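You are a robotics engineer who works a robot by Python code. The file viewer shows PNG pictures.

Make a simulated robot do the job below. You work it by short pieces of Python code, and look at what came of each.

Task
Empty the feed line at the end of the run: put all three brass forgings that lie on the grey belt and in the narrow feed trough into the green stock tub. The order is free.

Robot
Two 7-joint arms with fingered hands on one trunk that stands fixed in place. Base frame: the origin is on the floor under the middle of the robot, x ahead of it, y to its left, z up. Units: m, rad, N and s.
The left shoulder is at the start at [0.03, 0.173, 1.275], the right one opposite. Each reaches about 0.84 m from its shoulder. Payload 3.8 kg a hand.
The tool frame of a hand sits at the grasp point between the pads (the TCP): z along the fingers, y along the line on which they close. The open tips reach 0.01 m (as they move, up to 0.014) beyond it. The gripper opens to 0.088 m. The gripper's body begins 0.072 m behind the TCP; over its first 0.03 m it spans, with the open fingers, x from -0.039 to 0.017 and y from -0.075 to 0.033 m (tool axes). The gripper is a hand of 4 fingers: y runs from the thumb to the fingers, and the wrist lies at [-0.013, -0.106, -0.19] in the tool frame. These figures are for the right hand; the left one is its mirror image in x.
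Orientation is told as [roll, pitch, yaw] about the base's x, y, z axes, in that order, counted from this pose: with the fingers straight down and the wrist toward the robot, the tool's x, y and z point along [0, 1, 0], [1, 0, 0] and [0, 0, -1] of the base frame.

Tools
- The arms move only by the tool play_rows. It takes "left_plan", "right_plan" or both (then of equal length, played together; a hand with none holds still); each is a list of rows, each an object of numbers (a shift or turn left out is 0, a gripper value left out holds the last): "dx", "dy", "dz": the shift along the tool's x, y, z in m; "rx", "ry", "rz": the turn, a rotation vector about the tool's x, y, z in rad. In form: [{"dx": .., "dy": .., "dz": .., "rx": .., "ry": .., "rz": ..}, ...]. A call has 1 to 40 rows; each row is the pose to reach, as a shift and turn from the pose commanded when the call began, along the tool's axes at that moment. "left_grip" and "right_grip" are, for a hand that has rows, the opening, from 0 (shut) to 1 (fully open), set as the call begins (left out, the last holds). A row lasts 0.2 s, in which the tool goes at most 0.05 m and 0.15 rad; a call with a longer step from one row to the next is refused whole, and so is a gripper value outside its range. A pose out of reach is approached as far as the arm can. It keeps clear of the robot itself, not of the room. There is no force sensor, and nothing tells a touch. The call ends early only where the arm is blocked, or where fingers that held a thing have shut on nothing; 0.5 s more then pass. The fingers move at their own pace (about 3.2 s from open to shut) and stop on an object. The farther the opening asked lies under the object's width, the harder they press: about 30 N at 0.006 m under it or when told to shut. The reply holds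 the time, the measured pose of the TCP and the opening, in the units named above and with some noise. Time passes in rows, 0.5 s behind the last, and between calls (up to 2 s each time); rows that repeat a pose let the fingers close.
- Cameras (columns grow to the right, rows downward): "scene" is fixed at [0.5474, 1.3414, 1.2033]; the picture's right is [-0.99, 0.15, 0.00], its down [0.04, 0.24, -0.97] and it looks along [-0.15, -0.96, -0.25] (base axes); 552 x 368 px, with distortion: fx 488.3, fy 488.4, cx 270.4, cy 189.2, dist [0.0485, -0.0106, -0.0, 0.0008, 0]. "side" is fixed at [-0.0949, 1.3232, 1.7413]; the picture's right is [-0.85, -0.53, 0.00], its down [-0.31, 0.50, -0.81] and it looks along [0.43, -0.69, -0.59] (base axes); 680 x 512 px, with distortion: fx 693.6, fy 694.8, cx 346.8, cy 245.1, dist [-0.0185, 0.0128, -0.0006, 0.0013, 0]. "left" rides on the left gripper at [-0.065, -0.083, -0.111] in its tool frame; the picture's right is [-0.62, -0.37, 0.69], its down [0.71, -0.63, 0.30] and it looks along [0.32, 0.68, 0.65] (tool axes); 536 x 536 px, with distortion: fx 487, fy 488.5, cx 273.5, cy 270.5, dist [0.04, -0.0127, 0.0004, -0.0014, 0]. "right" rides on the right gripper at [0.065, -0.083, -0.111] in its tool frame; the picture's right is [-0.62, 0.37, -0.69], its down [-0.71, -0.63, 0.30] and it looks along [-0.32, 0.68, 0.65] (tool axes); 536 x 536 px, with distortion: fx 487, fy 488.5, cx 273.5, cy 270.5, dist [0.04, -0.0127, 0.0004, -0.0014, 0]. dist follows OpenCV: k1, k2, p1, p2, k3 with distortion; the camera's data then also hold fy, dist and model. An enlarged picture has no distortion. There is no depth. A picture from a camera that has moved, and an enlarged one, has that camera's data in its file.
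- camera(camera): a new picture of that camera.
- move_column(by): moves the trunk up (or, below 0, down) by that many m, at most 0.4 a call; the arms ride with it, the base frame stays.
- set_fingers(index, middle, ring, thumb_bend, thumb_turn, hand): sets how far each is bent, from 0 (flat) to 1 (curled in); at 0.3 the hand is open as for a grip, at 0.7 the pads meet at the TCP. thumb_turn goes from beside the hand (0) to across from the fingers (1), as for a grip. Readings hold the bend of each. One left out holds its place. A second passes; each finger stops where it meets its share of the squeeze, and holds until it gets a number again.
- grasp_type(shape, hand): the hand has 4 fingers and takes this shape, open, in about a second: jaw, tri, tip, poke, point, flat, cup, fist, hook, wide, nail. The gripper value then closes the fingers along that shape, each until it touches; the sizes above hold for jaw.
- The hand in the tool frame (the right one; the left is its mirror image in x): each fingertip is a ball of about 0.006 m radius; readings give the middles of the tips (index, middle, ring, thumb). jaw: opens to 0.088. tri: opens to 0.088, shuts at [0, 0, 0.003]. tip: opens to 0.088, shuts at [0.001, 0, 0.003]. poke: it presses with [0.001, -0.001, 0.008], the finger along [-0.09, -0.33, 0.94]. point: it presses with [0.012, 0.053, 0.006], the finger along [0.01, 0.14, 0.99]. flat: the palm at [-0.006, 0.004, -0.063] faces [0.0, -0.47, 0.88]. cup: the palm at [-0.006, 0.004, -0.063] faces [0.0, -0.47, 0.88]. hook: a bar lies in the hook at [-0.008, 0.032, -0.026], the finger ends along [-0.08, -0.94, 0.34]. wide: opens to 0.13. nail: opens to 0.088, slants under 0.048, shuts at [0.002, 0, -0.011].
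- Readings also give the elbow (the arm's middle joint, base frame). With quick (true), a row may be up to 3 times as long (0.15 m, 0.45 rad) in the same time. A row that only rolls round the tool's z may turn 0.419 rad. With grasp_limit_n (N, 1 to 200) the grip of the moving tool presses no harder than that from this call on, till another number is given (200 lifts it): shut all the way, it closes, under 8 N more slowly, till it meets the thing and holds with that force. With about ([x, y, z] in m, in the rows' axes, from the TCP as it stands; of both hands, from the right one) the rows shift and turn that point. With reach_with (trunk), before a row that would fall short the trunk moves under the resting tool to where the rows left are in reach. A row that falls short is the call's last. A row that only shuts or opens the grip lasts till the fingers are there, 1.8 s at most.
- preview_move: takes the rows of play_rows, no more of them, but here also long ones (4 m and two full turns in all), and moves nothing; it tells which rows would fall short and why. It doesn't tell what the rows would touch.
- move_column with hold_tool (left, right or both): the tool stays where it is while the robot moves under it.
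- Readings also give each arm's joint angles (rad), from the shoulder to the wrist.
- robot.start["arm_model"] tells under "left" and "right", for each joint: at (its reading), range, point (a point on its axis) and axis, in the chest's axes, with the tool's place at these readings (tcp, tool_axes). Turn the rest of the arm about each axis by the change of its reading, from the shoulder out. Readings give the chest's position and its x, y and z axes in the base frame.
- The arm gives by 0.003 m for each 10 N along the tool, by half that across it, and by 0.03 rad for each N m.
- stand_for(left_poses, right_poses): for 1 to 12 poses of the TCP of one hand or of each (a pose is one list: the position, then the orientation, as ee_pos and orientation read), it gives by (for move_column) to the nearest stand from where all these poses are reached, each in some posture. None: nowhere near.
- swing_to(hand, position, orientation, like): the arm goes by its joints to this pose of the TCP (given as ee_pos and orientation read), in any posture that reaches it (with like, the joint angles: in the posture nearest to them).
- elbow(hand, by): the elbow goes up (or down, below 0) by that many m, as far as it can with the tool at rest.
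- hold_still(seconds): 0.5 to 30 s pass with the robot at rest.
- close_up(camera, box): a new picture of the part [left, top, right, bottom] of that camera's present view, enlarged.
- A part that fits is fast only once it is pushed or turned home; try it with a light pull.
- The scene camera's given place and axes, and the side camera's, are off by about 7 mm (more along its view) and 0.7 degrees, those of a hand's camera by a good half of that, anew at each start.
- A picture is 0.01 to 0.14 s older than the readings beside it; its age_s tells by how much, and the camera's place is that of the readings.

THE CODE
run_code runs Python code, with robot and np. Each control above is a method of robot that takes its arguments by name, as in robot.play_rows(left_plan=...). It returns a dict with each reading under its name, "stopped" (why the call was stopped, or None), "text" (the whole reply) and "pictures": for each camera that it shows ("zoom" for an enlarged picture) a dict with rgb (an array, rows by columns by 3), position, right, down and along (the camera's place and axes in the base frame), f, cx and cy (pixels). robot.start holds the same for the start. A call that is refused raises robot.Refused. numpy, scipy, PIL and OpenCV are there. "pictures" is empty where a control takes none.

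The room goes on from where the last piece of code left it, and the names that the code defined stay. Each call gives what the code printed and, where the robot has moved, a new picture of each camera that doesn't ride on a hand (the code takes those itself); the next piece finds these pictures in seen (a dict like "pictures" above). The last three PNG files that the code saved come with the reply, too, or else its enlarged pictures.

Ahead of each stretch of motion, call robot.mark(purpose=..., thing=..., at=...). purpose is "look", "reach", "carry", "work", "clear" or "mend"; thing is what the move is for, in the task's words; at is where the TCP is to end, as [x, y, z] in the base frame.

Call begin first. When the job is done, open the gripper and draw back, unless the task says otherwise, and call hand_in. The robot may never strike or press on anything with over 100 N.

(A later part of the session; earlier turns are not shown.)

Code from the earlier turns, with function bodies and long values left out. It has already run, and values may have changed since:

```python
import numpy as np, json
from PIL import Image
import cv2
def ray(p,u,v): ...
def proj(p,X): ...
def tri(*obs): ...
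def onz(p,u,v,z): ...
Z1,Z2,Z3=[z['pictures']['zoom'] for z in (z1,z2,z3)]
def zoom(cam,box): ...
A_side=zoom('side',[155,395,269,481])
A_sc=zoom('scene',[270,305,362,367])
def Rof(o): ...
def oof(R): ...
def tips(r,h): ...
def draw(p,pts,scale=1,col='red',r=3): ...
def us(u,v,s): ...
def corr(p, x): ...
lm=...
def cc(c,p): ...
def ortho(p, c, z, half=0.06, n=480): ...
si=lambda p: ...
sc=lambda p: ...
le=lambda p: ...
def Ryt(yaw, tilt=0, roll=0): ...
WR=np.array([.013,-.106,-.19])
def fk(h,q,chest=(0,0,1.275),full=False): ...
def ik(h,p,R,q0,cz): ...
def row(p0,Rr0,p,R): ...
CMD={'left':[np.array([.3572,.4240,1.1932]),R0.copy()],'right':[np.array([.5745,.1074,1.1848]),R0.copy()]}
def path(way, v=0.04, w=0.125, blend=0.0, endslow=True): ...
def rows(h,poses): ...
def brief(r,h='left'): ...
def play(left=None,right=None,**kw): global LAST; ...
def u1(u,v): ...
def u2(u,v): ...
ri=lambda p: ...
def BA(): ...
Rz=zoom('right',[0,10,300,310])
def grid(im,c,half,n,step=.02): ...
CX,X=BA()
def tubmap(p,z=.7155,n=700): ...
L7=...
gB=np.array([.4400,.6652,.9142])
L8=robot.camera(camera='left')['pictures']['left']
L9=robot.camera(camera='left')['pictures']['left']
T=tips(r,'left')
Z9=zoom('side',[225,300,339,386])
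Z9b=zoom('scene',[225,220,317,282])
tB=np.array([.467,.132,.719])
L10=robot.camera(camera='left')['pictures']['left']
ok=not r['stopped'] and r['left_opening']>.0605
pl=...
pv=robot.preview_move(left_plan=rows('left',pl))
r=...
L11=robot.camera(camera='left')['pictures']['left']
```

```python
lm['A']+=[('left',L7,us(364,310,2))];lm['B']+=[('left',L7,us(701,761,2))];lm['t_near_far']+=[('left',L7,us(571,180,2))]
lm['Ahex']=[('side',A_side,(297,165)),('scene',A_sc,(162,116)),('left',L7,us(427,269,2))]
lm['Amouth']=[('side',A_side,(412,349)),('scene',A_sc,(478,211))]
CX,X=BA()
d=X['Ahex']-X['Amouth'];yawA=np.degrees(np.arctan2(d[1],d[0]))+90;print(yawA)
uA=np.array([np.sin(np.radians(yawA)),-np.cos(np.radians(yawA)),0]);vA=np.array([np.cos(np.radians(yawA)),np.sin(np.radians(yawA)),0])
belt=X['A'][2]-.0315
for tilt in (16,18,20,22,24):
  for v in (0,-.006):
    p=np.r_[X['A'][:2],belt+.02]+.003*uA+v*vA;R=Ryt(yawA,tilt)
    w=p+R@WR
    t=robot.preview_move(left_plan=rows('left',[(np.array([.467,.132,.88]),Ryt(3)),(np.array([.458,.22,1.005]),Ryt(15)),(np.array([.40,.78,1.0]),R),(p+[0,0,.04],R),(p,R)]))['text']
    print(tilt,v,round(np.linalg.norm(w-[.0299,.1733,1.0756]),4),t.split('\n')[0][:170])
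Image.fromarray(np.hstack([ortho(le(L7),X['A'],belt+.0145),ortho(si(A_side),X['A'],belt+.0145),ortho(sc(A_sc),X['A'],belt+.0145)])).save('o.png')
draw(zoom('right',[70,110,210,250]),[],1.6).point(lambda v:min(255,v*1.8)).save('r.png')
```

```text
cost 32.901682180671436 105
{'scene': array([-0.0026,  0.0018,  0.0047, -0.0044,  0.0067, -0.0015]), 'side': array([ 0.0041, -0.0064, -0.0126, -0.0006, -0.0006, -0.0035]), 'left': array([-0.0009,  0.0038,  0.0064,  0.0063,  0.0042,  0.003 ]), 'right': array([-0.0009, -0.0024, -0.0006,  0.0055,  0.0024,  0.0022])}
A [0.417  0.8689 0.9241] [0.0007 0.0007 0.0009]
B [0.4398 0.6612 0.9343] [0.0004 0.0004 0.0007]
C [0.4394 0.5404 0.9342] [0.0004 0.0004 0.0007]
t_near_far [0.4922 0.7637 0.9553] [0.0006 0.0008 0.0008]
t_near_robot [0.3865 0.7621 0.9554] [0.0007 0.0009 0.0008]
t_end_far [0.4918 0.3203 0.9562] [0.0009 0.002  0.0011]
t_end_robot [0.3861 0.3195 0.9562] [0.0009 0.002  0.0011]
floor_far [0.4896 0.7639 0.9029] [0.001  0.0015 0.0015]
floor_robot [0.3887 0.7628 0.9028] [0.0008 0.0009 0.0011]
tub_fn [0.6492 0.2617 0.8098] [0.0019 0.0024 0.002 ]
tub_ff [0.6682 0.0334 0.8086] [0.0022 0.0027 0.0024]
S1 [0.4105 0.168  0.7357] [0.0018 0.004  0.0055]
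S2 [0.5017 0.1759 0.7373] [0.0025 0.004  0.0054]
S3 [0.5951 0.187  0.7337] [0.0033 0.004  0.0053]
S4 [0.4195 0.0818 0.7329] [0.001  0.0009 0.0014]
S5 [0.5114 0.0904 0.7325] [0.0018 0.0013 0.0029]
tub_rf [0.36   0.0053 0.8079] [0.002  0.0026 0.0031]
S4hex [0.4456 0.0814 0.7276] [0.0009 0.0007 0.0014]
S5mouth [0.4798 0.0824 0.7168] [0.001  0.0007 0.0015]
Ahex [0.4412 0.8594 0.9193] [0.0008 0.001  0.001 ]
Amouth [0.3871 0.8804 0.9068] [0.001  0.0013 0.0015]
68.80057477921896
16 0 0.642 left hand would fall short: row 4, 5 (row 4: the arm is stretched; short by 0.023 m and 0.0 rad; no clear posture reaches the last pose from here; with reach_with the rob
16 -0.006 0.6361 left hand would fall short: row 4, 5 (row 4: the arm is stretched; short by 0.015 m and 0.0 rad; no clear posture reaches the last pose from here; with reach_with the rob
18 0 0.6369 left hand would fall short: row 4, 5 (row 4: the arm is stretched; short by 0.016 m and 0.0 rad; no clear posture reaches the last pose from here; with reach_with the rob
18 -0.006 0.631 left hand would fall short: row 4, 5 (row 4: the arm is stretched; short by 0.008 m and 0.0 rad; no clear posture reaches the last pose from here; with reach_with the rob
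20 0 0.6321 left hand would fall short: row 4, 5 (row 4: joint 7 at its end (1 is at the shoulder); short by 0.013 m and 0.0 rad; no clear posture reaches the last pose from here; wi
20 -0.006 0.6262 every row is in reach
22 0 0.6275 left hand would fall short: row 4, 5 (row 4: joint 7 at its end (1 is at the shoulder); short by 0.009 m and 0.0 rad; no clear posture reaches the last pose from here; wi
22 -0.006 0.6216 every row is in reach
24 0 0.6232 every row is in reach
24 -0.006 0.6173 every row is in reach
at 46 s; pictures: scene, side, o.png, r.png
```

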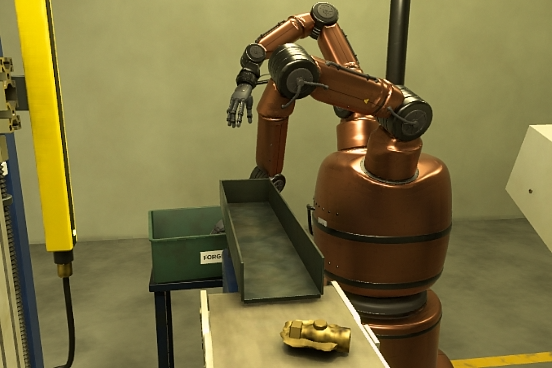

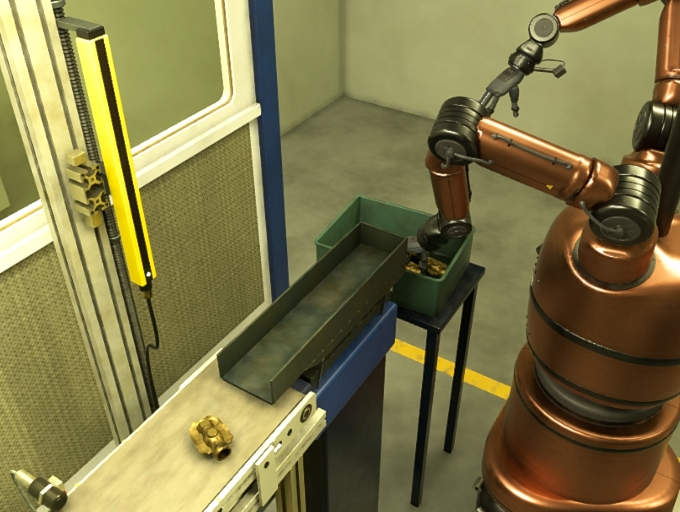

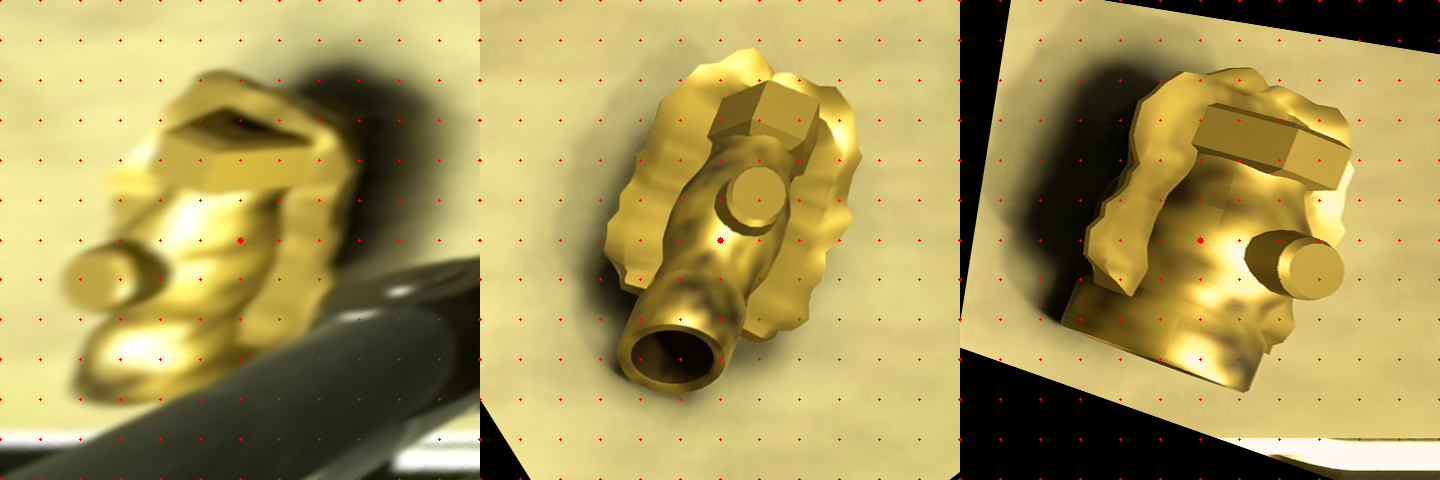

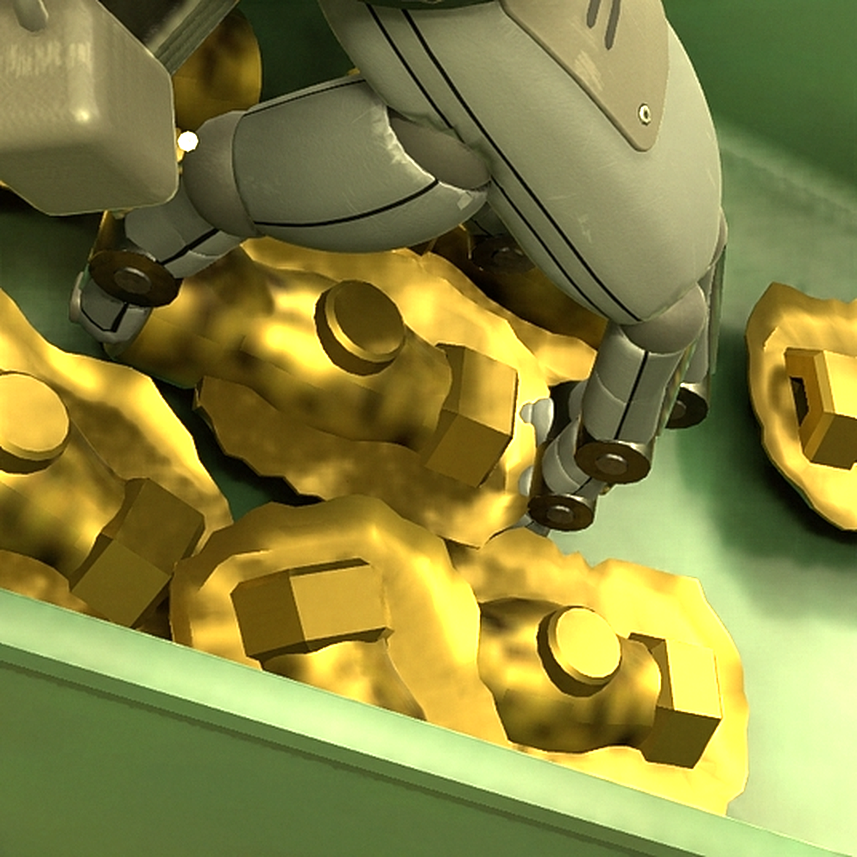

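```python
RA=Ryt(yawA,23)
gA=np.r_[X['A'][:2],belt+.020]+.002*uA-.0045*vA
preA=gA-.035*RA[:,2]
pl=path([CMD['left'],(np.array([.467,.135,.88]),Ryt(4)),(np.array([.456,.23,1.01]),Ryt(16,2)),(np.array([.405,.80,1.01]),RA),(preA-.025*RA[:,2],RA,.7),(preA,RA,.45)],v=.046,blend=.8)
pv=robot.preview_move(left_plan=rows('left',pl+[(gA-.018*RA[:,2],RA),(gA,RA),(gA+.002*vA-[0,0,.002],RA)]));print(len(pl),pv['text'])
print(np.array([p for p,R in pl])[[0,1,2,3,-6,-5,-4,-3,-2,-1]])
if 'every row is in reach' in pv['text']:
    robot.mark(purpose='clear',thing='second brass forging in the green stock tub',at=list(map(float,tB)))
    r=play([tuple(CMD['left'])],left_grip=1)
    L12=robot.camera(camera='left')['pictures']['left']
    if r['left_opening']>.082 and not r['stopped']:
        robot.mark(purpose='reach',thing='brass forging on the grey belt',at=list(map(float,gA)))
        r=play(pl,left_grip=.52)
    L13=robot.camera(camera='left')['pictures']['left'];Rr13=zoom('right',[0,10,300,310])
    T=tips(r,'left');print(T)
    Image.fromarray(np.hstack([L12['rgb'],np.array(draw(le(L13),[X['A']]+list(T))),Rr13['rgb']])).save('h.png')
    Z13=zoom('side',[160,375,274,461]);draw(si(Z13),[X['A']]+list(T),1.5).save('s.png')
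    Z13b=zoom('scene',[268,288,372,358]);draw(sc(Z13b),[X['A']]+list(T),2).save('s2.png')
```

```text
26 every row is in reach
left fingertips at the last pose, as now bent (base frame): [[0.439, 0.899, 0.924], [0.424, 0.9, 0.922], [0.39, 0.851, 0.961], [0.406, 0.835, 0.895]]
[[0.467  0.1321 0.7225]
 [0.467  0.1324 0.7427]
 [0.467  0.1332 0.782 ]
 [0.467  0.1343 0.8272]
 [0.4072 0.7831 1.0062]
 [0.4068 0.8145 0.9927]
 [0.4086 0.8352 0.9723]
 [0.4108 0.8467 0.9548]
 [0.4121 0.8506 0.9463]
 [0.4123 0.8512 0.9448]]
t 49.5 stopped None
  ee_pos [0.4692, 0.1326, 0.7197]
  orientation [0.005, -0.005, 0.055]
  opening 0.0842
  bend [0.3, 0.3, 0.95, 0.22, 0.97]
  fingertips [[-0.0076, 0.0492, 0.0024], [0.0065, 0.0501, 0.0031], [0.0206, -0.0063, -0.0467], [-0.0002, -0.0511, 0.0013]]
  joint angles [0.168, 1.056, 0.103, 2.093, -2.702, 0.784, 2.487]
  elbow [0.323, 0.2613, 1.181]
  chest [0.0002, -0.0002, 1.0761]
t 55.2 stopped None
  ee_pos [0.4127, 0.8509, 0.9448]
  orientation [-0.001, -0.397, 1.198]
  opening 0.0459
  bend [0.49, 0.49, 0.95, 0.49, 1.0]
  fingertips [[-0.007, 0.0292, 0.0036], [0.0065, 0.0297, 0.0031], [0.0208, -0.0057, -0.0458], [0.0006, -0.0288, 0.0032]]
  joint angles [0.679, 1.121, -1.199, 0.702, -1.874, -0.33, 2.752]
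  elbow [0.2394, 0.4161, 1.1251]
  chest [0.0002, -0.0, 1.0754]
[[0.4295 0.8747 0.9528]
 [0.4171 0.8799 0.9534]
 [0.3849 0.8371 0.9848]
 [0.4029 0.8275 0.9307]]
at 55 s; pictures: scene, side, h.png, s.png, s2.png
```

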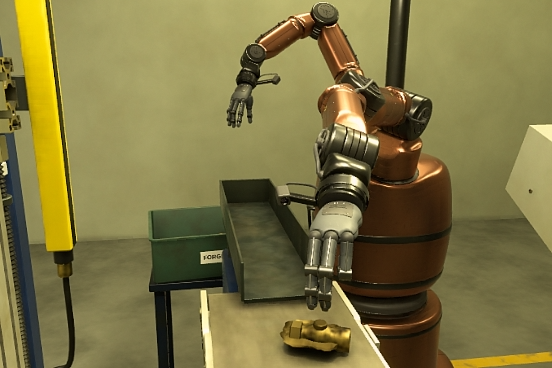

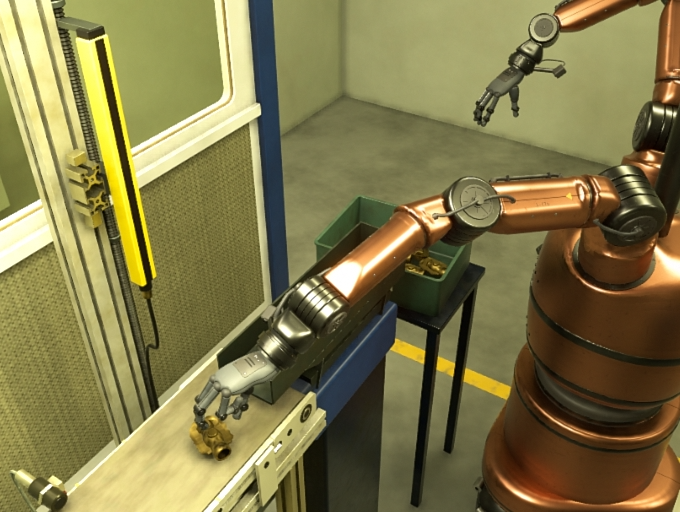

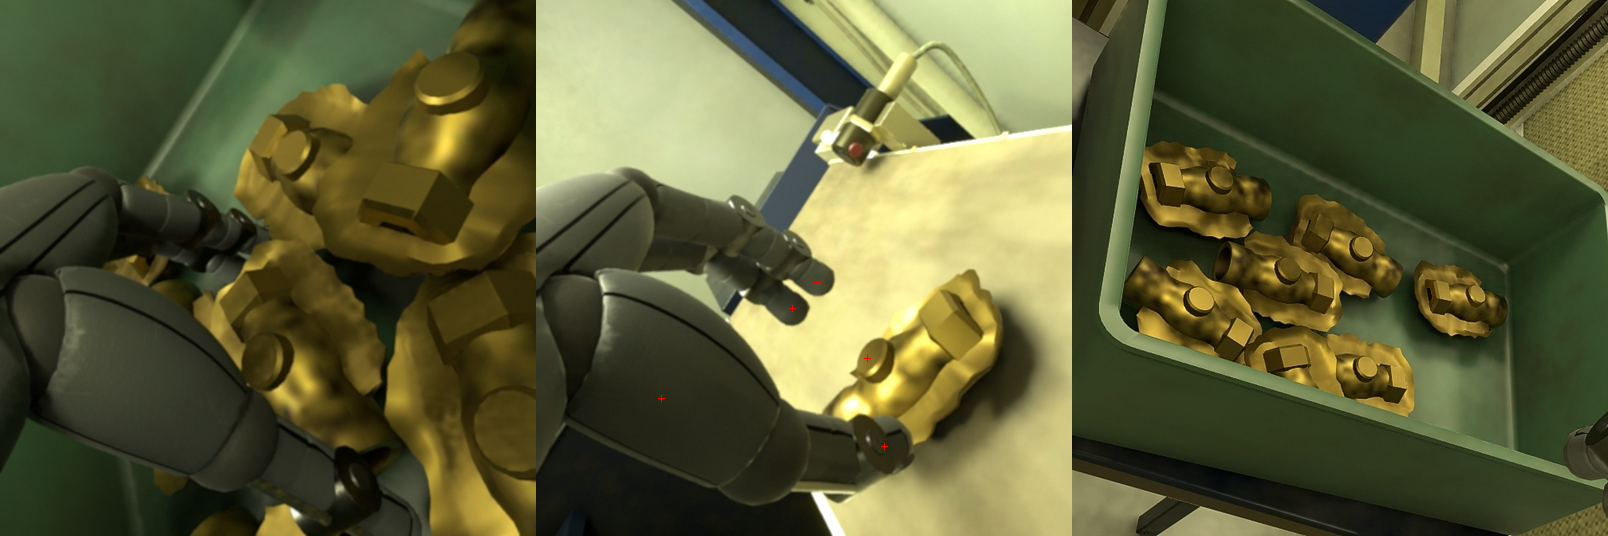

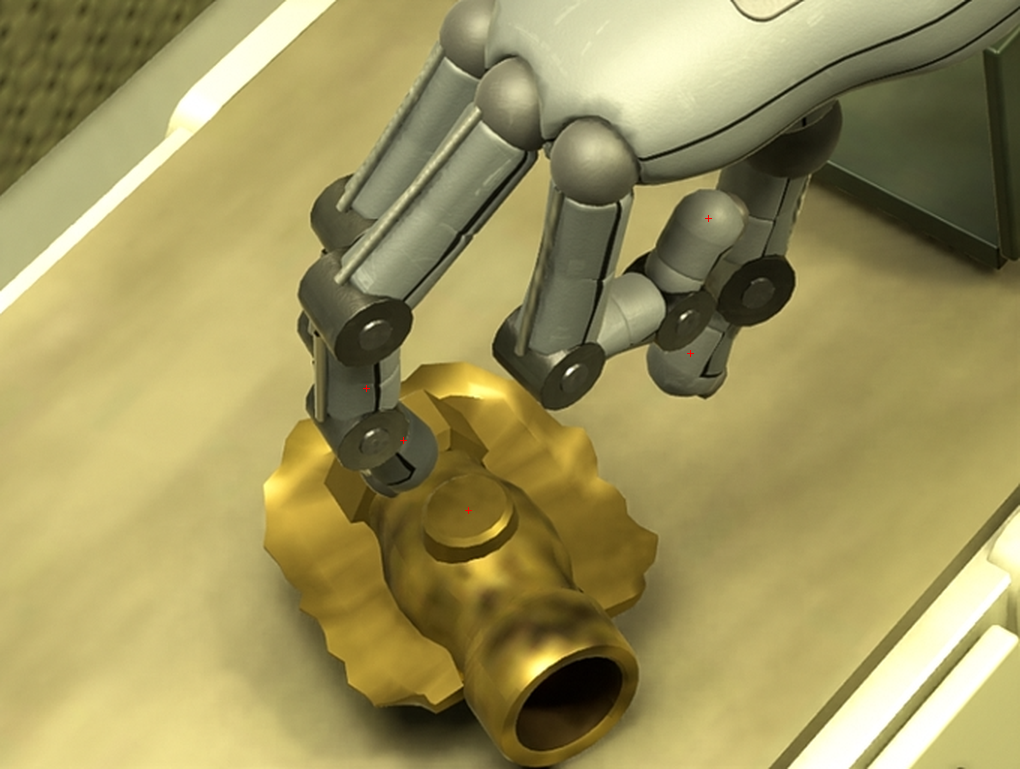

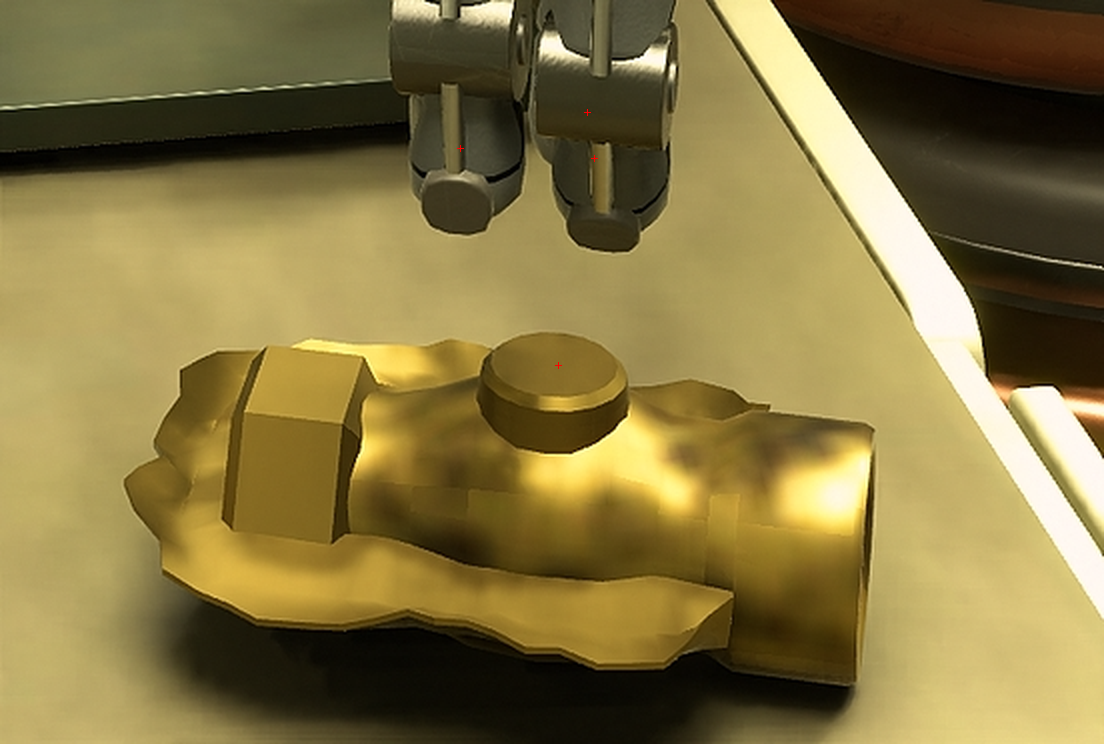

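```python
gA1=np.r_[X['A'][:2],belt+.0225]+.0025*uA-.0055*vA
gA2=gA1+[0,0,-.003]+.0015*vA
pl=path([CMD['left'],(gA1,RA)],v=.012)
pl2=[(gA1+(gA2-gA1)*k,RA) for k in (.25,.6,.9,1,1,1)]
pv=robot.preview_move(left_plan=rows('left',pl+pl2));print(len(pl),pv['text'])
if 'every row is in reach' in pv['text']:
    r=play(pl)
    L14=robot.camera(camera='left')['pictures']['left']
    if not r['stopped'] and np.linalg.norm(r['left_ee_pos']-gA1)<.004:
        r=play(pl2,left_grip=.21,grasp_limit_n=18)
    L15=robot.camera(camera='left')['pictures']['left']
    T=tips(r,'left');print(gA1,gA2);print(np.c_[(T-X['A'])@uA,(T-X['A'])@vA,T[:,2]-belt])
    Image.fromarray(np.hstack([L14['rgb'],L15['rgb']])).save('h.png')
    Z15=zoom('side',[160,385,274,471]);draw(si(Z15),[X['A']]+list(T),1.5).save('s.png')
    Z15b=zoom('scene',[268,288,372,358]);draw(sc(Z15b),[X['A']]+list(T),2).save('s2.png')
```

```text
5 every row is in reach
left fingertips at the last pose, as now bent (base frame): [[0.435, 0.888, 0.921], [0.422, 0.893, 0.922], [0.39, 0.85, 0.953], [0.409, 0.84, 0.899]]
t 56.4 stopped None
  ee_pos [0.4181, 0.8623, 0.9181]
  orientation [0.0, -0.405, 1.202]
  opening 0.0463
  bend [0.49, 0.49, 0.95, 0.49, 1.0]
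  fingertips [[-0.007, 0.0292, 0.0036], [0.0065, 0.0297, 0.0031], [0.0208, -0.0057, -0.0458], [-0.0003, -0.0298, 0.003]]
  joint angles [0.794, 1.246, -1.312, 0.468, -1.927, -0.368, 2.995]
  elbow [0.2225, 0.4385, 1.0808]
  chest [-0.0001, -0.0004, 1.0754]
t 58.5 stopped None
  ee_pos [0.419, 0.8645, 0.9138]
  orientation [0.002, -0.407, 1.2]
  opening 0.0251
  bend [0.59, 0.6, 1.0, 0.58, 1.0]
  fingertips [[-0.0071, 0.0167, 0.0035], [0.0086, 0.0175, 0.0034], [0.0209, -0.0038, -0.0553], [-0.0009, -0.0164, 0.0003]]
  joint angles [0.806, 1.292, -1.485, 0.431, -1.761, -0.407, 3.009]
  elbow [0.2202, 0.4347, 1.0697]
  chest [-0.0, -0.0004, 1.0754]
[0.4174 0.8628 0.9151] [0.4179 0.8642 0.9121]
[[ 0.0105  0.0134  0.0246]
 [-0.0052  0.0141  0.025 ]
 [-0.0174 -0.0287  0.0705]
 [ 0.0043 -0.0183  0.0144]]
at 59 s; pictures: scene, side, h.png, s.png, s2.png
```

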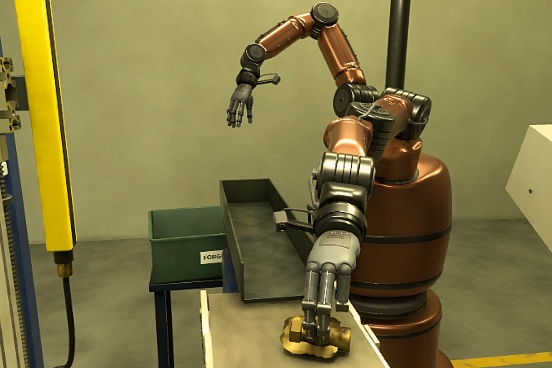

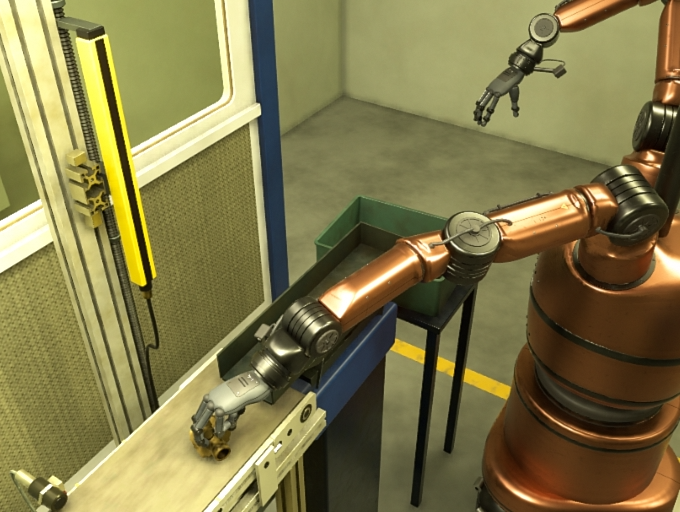

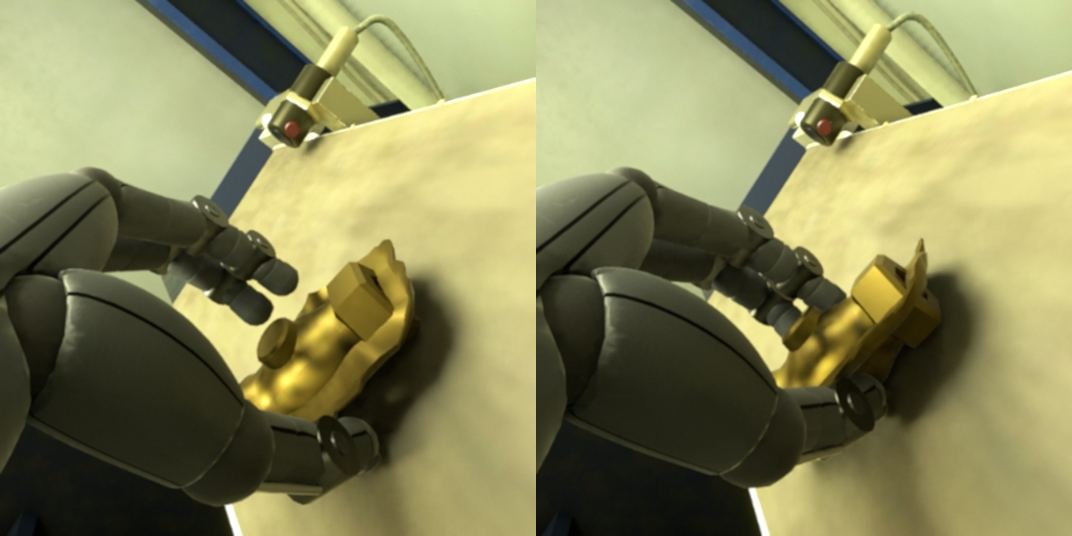

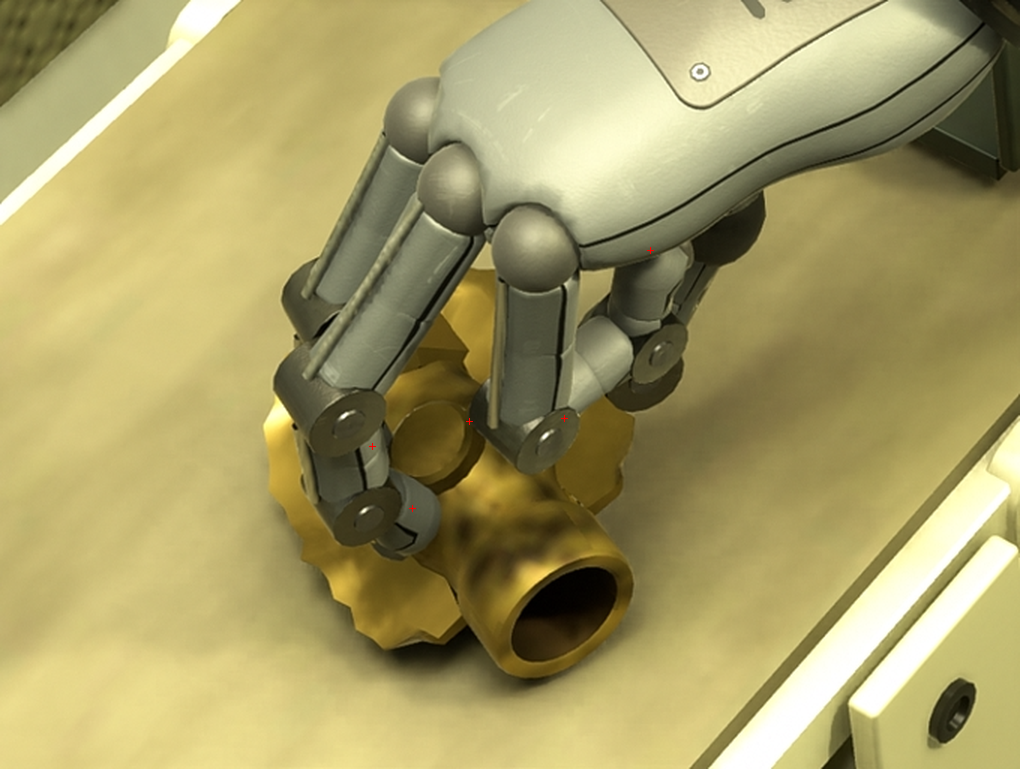

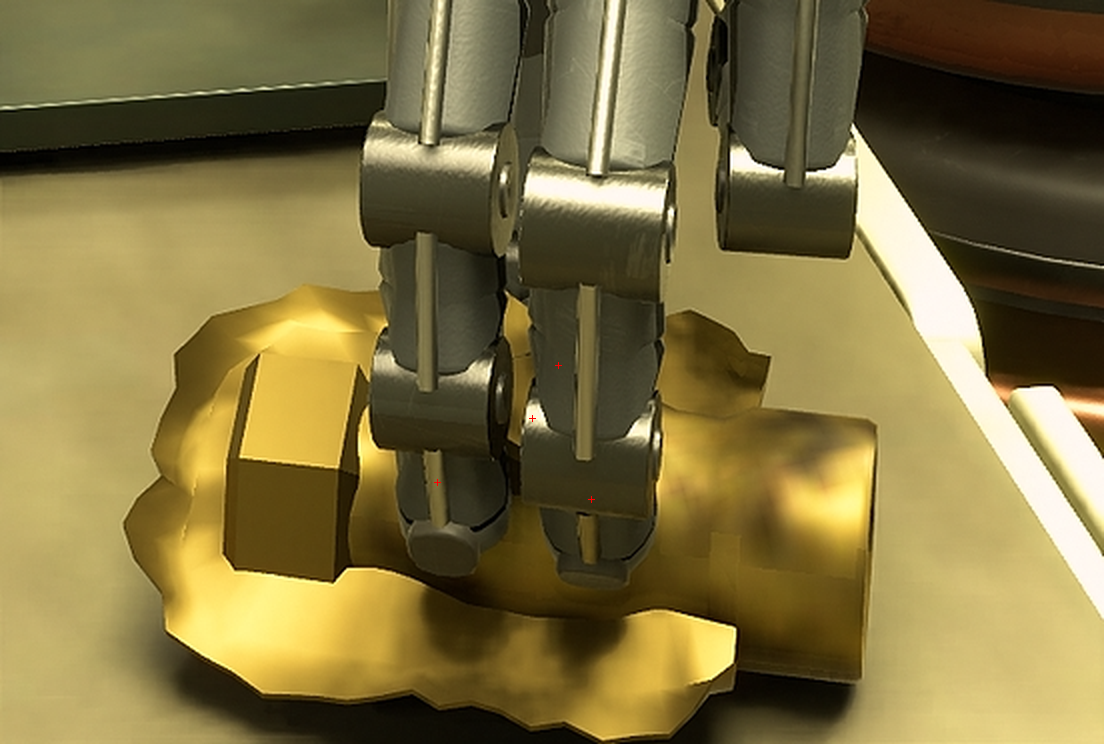

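```python
L15=robot.camera(camera='left')['pictures']['left']
print(robot.preview_move(left_plan=[{}])['text'])
tA=np.array([.595,.106,.722])
robot.mark(purpose='carry',thing='brass forging from the grey belt, into the green stock tub',at=list(map(float,tA)))
up=gA2+[0,0,.03]-.016*vA
r=play(path([CMD['left'],(up,RA)],v=.011))
L16=robot.camera(camera='left')['pictures']['left']
Image.fromarray(np.hstack([L15['rgb'],L16['rgb']])).save('h.png')
Z16=zoom('side',[160,365,274,451]);draw(si(Z16),[],1.5).save('s.png')
Z16b=zoom('scene',[268,278,372,348]);draw(sc(Z16b),[],2).save('s2.png')
```

```text
every row is in reach
left fingertips at the last pose, as now bent (base frame): [[0.431, 0.878, 0.917], [0.417, 0.884, 0.917], [0.39, 0.848, 0.962], [0.414, 0.85, 0.906]]
t 60.1 stopped None
  ee_pos [0.4128, 0.8495, 0.9417]
  orientation [0.0, -0.407, 1.2]
  opening 0.0241
  bend [0.6, 0.6, 1.0, 0.58, 1.0]
  fingertips [[-0.0071, 0.0167, 0.0035], [0.0086, 0.0175, 0.0034], [0.0209, -0.0038, -0.0553], [-0.0009, -0.0164, 0.0003]]
  joint angles [0.649, 1.175, -1.358, 0.73, -1.644, -0.372, 2.665]
  elbow [0.2521, 0.4094, 1.1127]
  chest [0.0003, 0.0001, 1.0753]
at 60 s; pictures: scene, side, h.png, s.png, s2.png
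```

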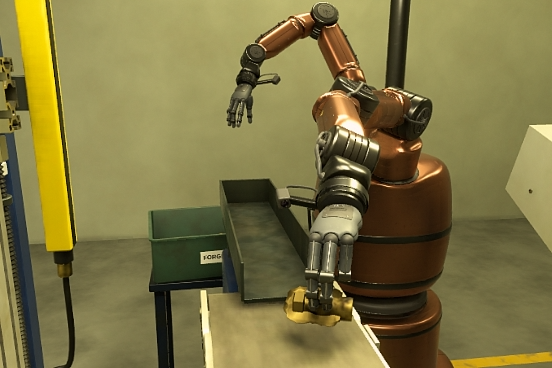

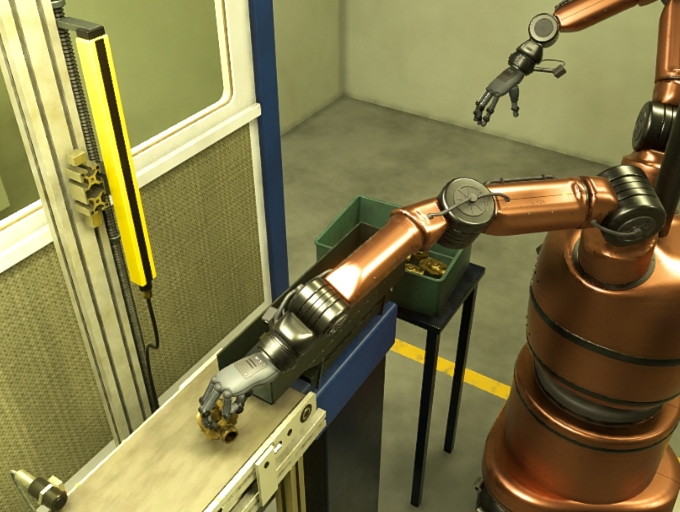

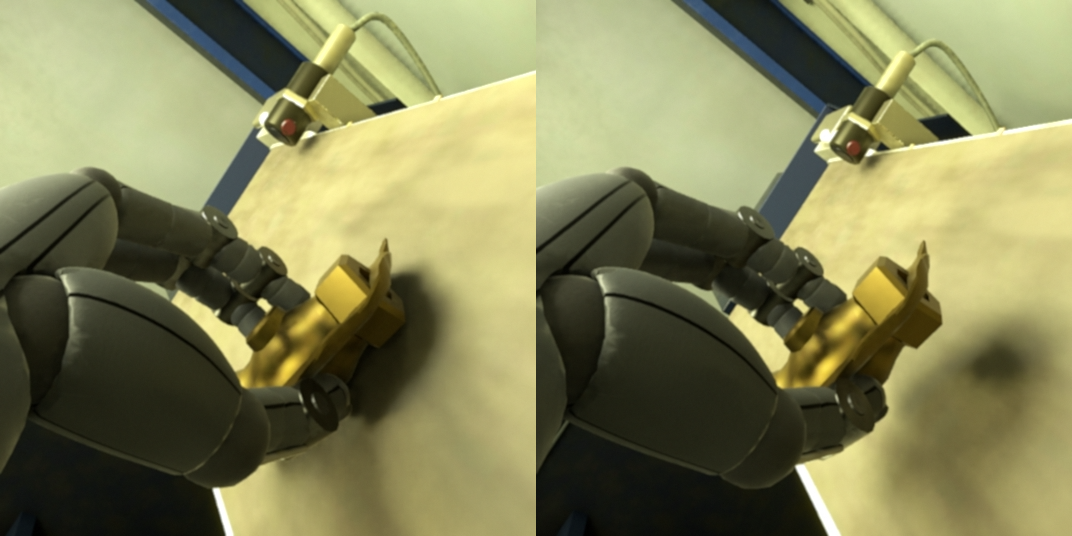

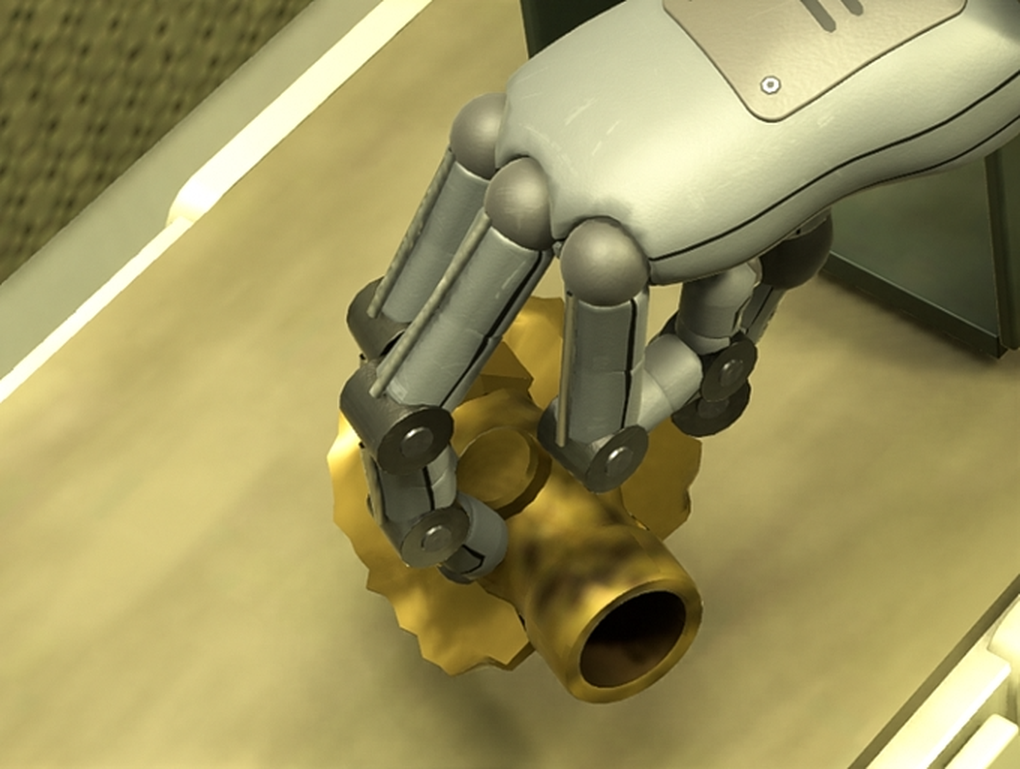

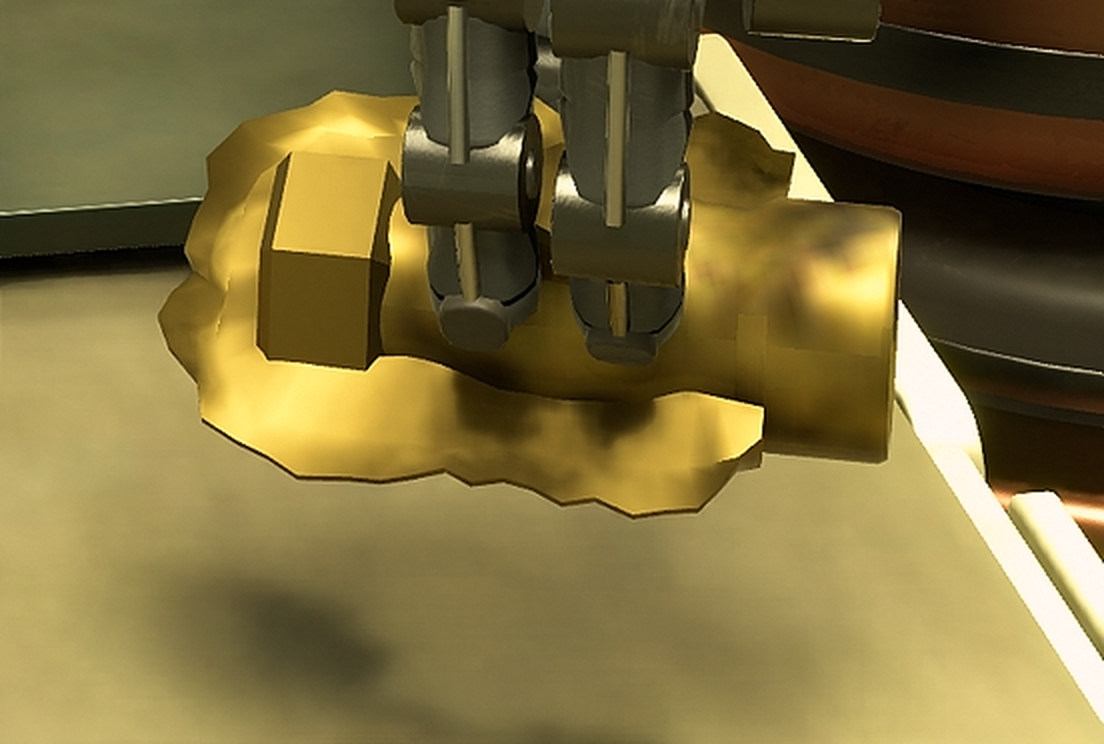

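```python
L17=robot.camera(camera='left')['pictures']['left']
def shift(a,b,box=(318,252,400,345)):
    x0,y0,x1,y1=box;t=cv2.cvtColor(np.ascontiguousarray(a['rgb'][y0:y1,x0:x1]),cv2.COLOR_RGB2GRAY);s=cv2.cvtColor(np.ascontiguousarray(b['rgb'][y0-20:y1+20,x0-20:x1+20]),cv2.COLOR_RGB2GRAY)
    m=cv2.matchTemplate(s,t,cv2.TM_CCOEFF_NORMED);_,v,_,l=cv2.minMaxLoc(m);return np.array(l)-20,v
sh,v=shift(L16,L17);print(sh,v,shift(L15,L17))
tA=np.array([.591,.106,.7255]);RT=Ryt(-22,18)
pl=path([CMD['left'],(np.array([.412,.825,1.008]),RA,.6),(np.array([.44,.62,1.012]),Ryt(48,23)),(np.array([.485,.29,1.012]),Ryt(12,23)),(np.array([.586,.11,.90]),Ryt(-18,21)),(tA+[0,0,.035],RT,.85),(tA,RT,.3)],v=.043,blend=.9)
pv=robot.preview_move(left_plan=rows('left',pl));print(len(pl),pv['text'])
print(np.array([p for p,R in pl])[:8])
if 'every row is in reach' in pv['text'] and np.abs(sh).max()<=2 and v>.9:
    robot.mark(purpose='carry',thing='brass forging from the grey belt, into the green stock tub',at=list(map(float,tA)))
    r=play(pl)
L18=robot.camera(camera='left')['pictures']['left']
Image.fromarray(np.hstack([L17['rgb'],L18['rgb']])).save('h.png')
draw(zoom('right',[0,10,300,310]),[],1.6).point(lambda v:min(255,v*1.5)).save('r.png')
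```

```text
[0 0] 0.9998446702957153 (array([0, 0]), 0.8726828694343567)
31 every row is in reach
left fingertips at the last pose, as now bent (base frame): [[0.606, 0.093, 0.73], [0.612, 0.107, 0.73], [0.581, 0.133, 0.778], [0.578, 0.111, 0.721]]
[[0.4121 0.8487 0.9437]
 [0.4121 0.8455 0.9526]
 [0.4121 0.8384 0.9713]
 [0.4127 0.8257 0.9921]
 [0.4155 0.8006 1.005 ]
 [0.4205 0.7629 1.0091]
 [0.4263 0.7206 1.01  ]
 [0.432  0.6782 1.0109]]
t 66.5 stopped None
  ee_pos [0.5924, 0.104, 0.7265]
  orientation [-0.003, -0.316, -0.385]
  opening 0.0239
  bend [0.6, 0.61, 1.0, 0.58, 1.0]
  fingertips [[-0.0063, 0.0165, 0.0025], [0.0067, 0.0169, 0.0033], [0.0204, -0.0029, -0.0547], [0.0001, -0.0175, 0.0029]]
  joint angles [-0.585, 1.642, -1.056, 1.689, -0.41, -1.047, 0.902]
  elbow [0.3139, 0.0157, 1.091]
  chest [0.0004, -0.0003, 1.076]
at 67 s; pictures: scene, side, h.png, r.png
```

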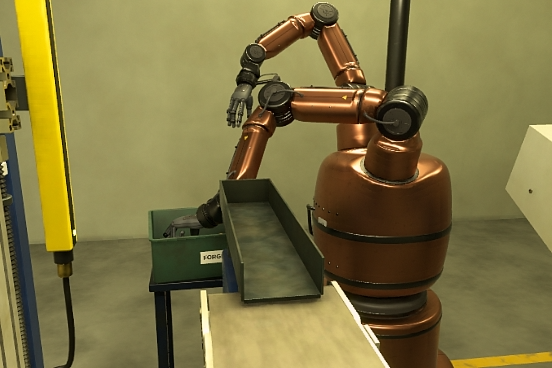

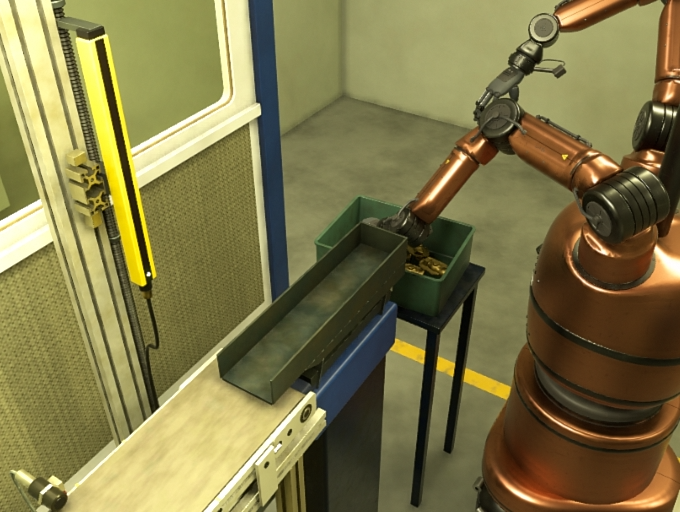

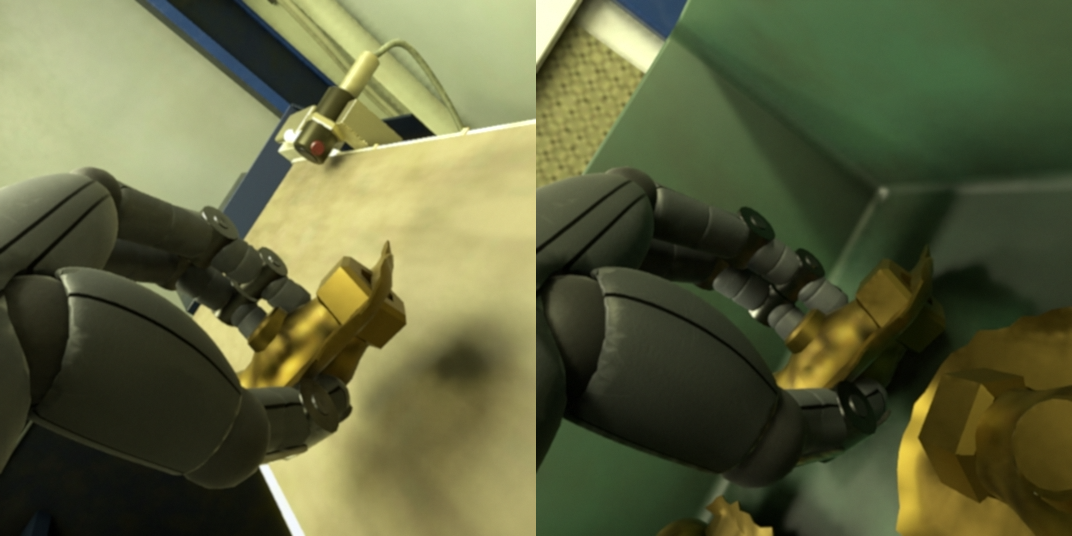

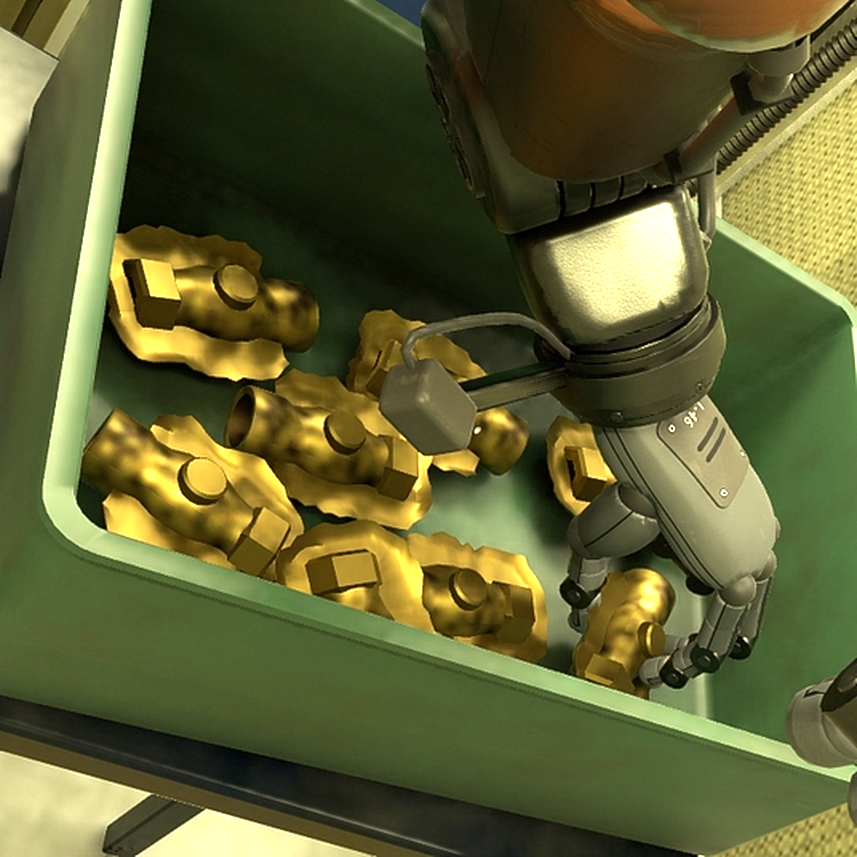

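```python
end=np.array([.555,.135,.96])
pl=path([CMD['left'],(tA+[-.009,.004,.05],RT,.6),(end,Ryt(-15,10))],v=.04,blend=.7)
pv=robot.preview_move(left_plan=rows('left',pl));print(len(pl),pv['text'])
if 'every row is in reach' in pv['text']:
    robot.mark(purpose='clear',thing='third brass forging in the green stock tub',at=list(map(float,end)))
    r=play([tuple(CMD['left'])],left_grip=.66)
    if not r['stopped'] and r['left_opening']>.048:
        r=play(pl,left_grip=1)
Rf=zoom('right',[0,10,300,310]);Lf=robot.camera(camera='left')['pictures']['left']
draw(Rf,[],1.6).point(lambda v:min(255,v*1.5)).save('r.png')
Image.fromarray(np.hstack([tubmap(ri(Rz)),tubmap(ri(Rf))])).save('tub.png')
Image.fromarray(np.hstack([Z3['rgb'],zoom('side',[295,170,505,340])['rgb']])).save('s.png')
```

```text
10 every row is in reach
left fingertips at the last pose, as now bent (base frame): [[0.57, 0.124, 0.961], [0.574, 0.137, 0.961], [0.549, 0.158, 1.015], [0.54, 0.139, 0.956]]
t 67.7 stopped None
  ee_pos [0.5933, 0.1054, 0.7262]
  orientation [-0.003, -0.316, -0.382]
  opening 0.0562
  bend [0.44, 0.44, 0.96, 0.45, 0.99]
  fingertips [[-0.0071, 0.0342, 0.0032], [0.0066, 0.035, 0.0027], [0.0209, -0.0048, -0.0475], [0.0, -0.0362, 0.0024]]
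  joint angles [-0.581, 1.642, -1.056, 1.688, -0.412, -1.049, 0.901]
  elbow [0.3146, 0.0201, 1.0891]
  chest [0.0002, -0.0003, 1.076]
t 70.0 stopped None
  ee_pos [0.5562, 0.1348, 0.9616]
  orientation [0.001, -0.178, -0.265]
  opening 0.0855
  bend [0.3, 0.3, 0.95, 0.32, 0.97]
  fingertips [[-0.0069, 0.049, 0.0022], [0.0078, 0.0503, 0.0032], [0.0209, -0.0065, -0.0472], [-0.0001, -0.0512, 0.0004]]
  joint angles [-0.953, 1.096, -1.386, 1.981, -1.148, -0.822, 1.37]
  elbow [0.2274, 0.0208, 1.2829]
  chest [0.0002, -0.0005, 1.0736]
at 70 s; pictures: scene, side, r.png, tub.png, s.png
```

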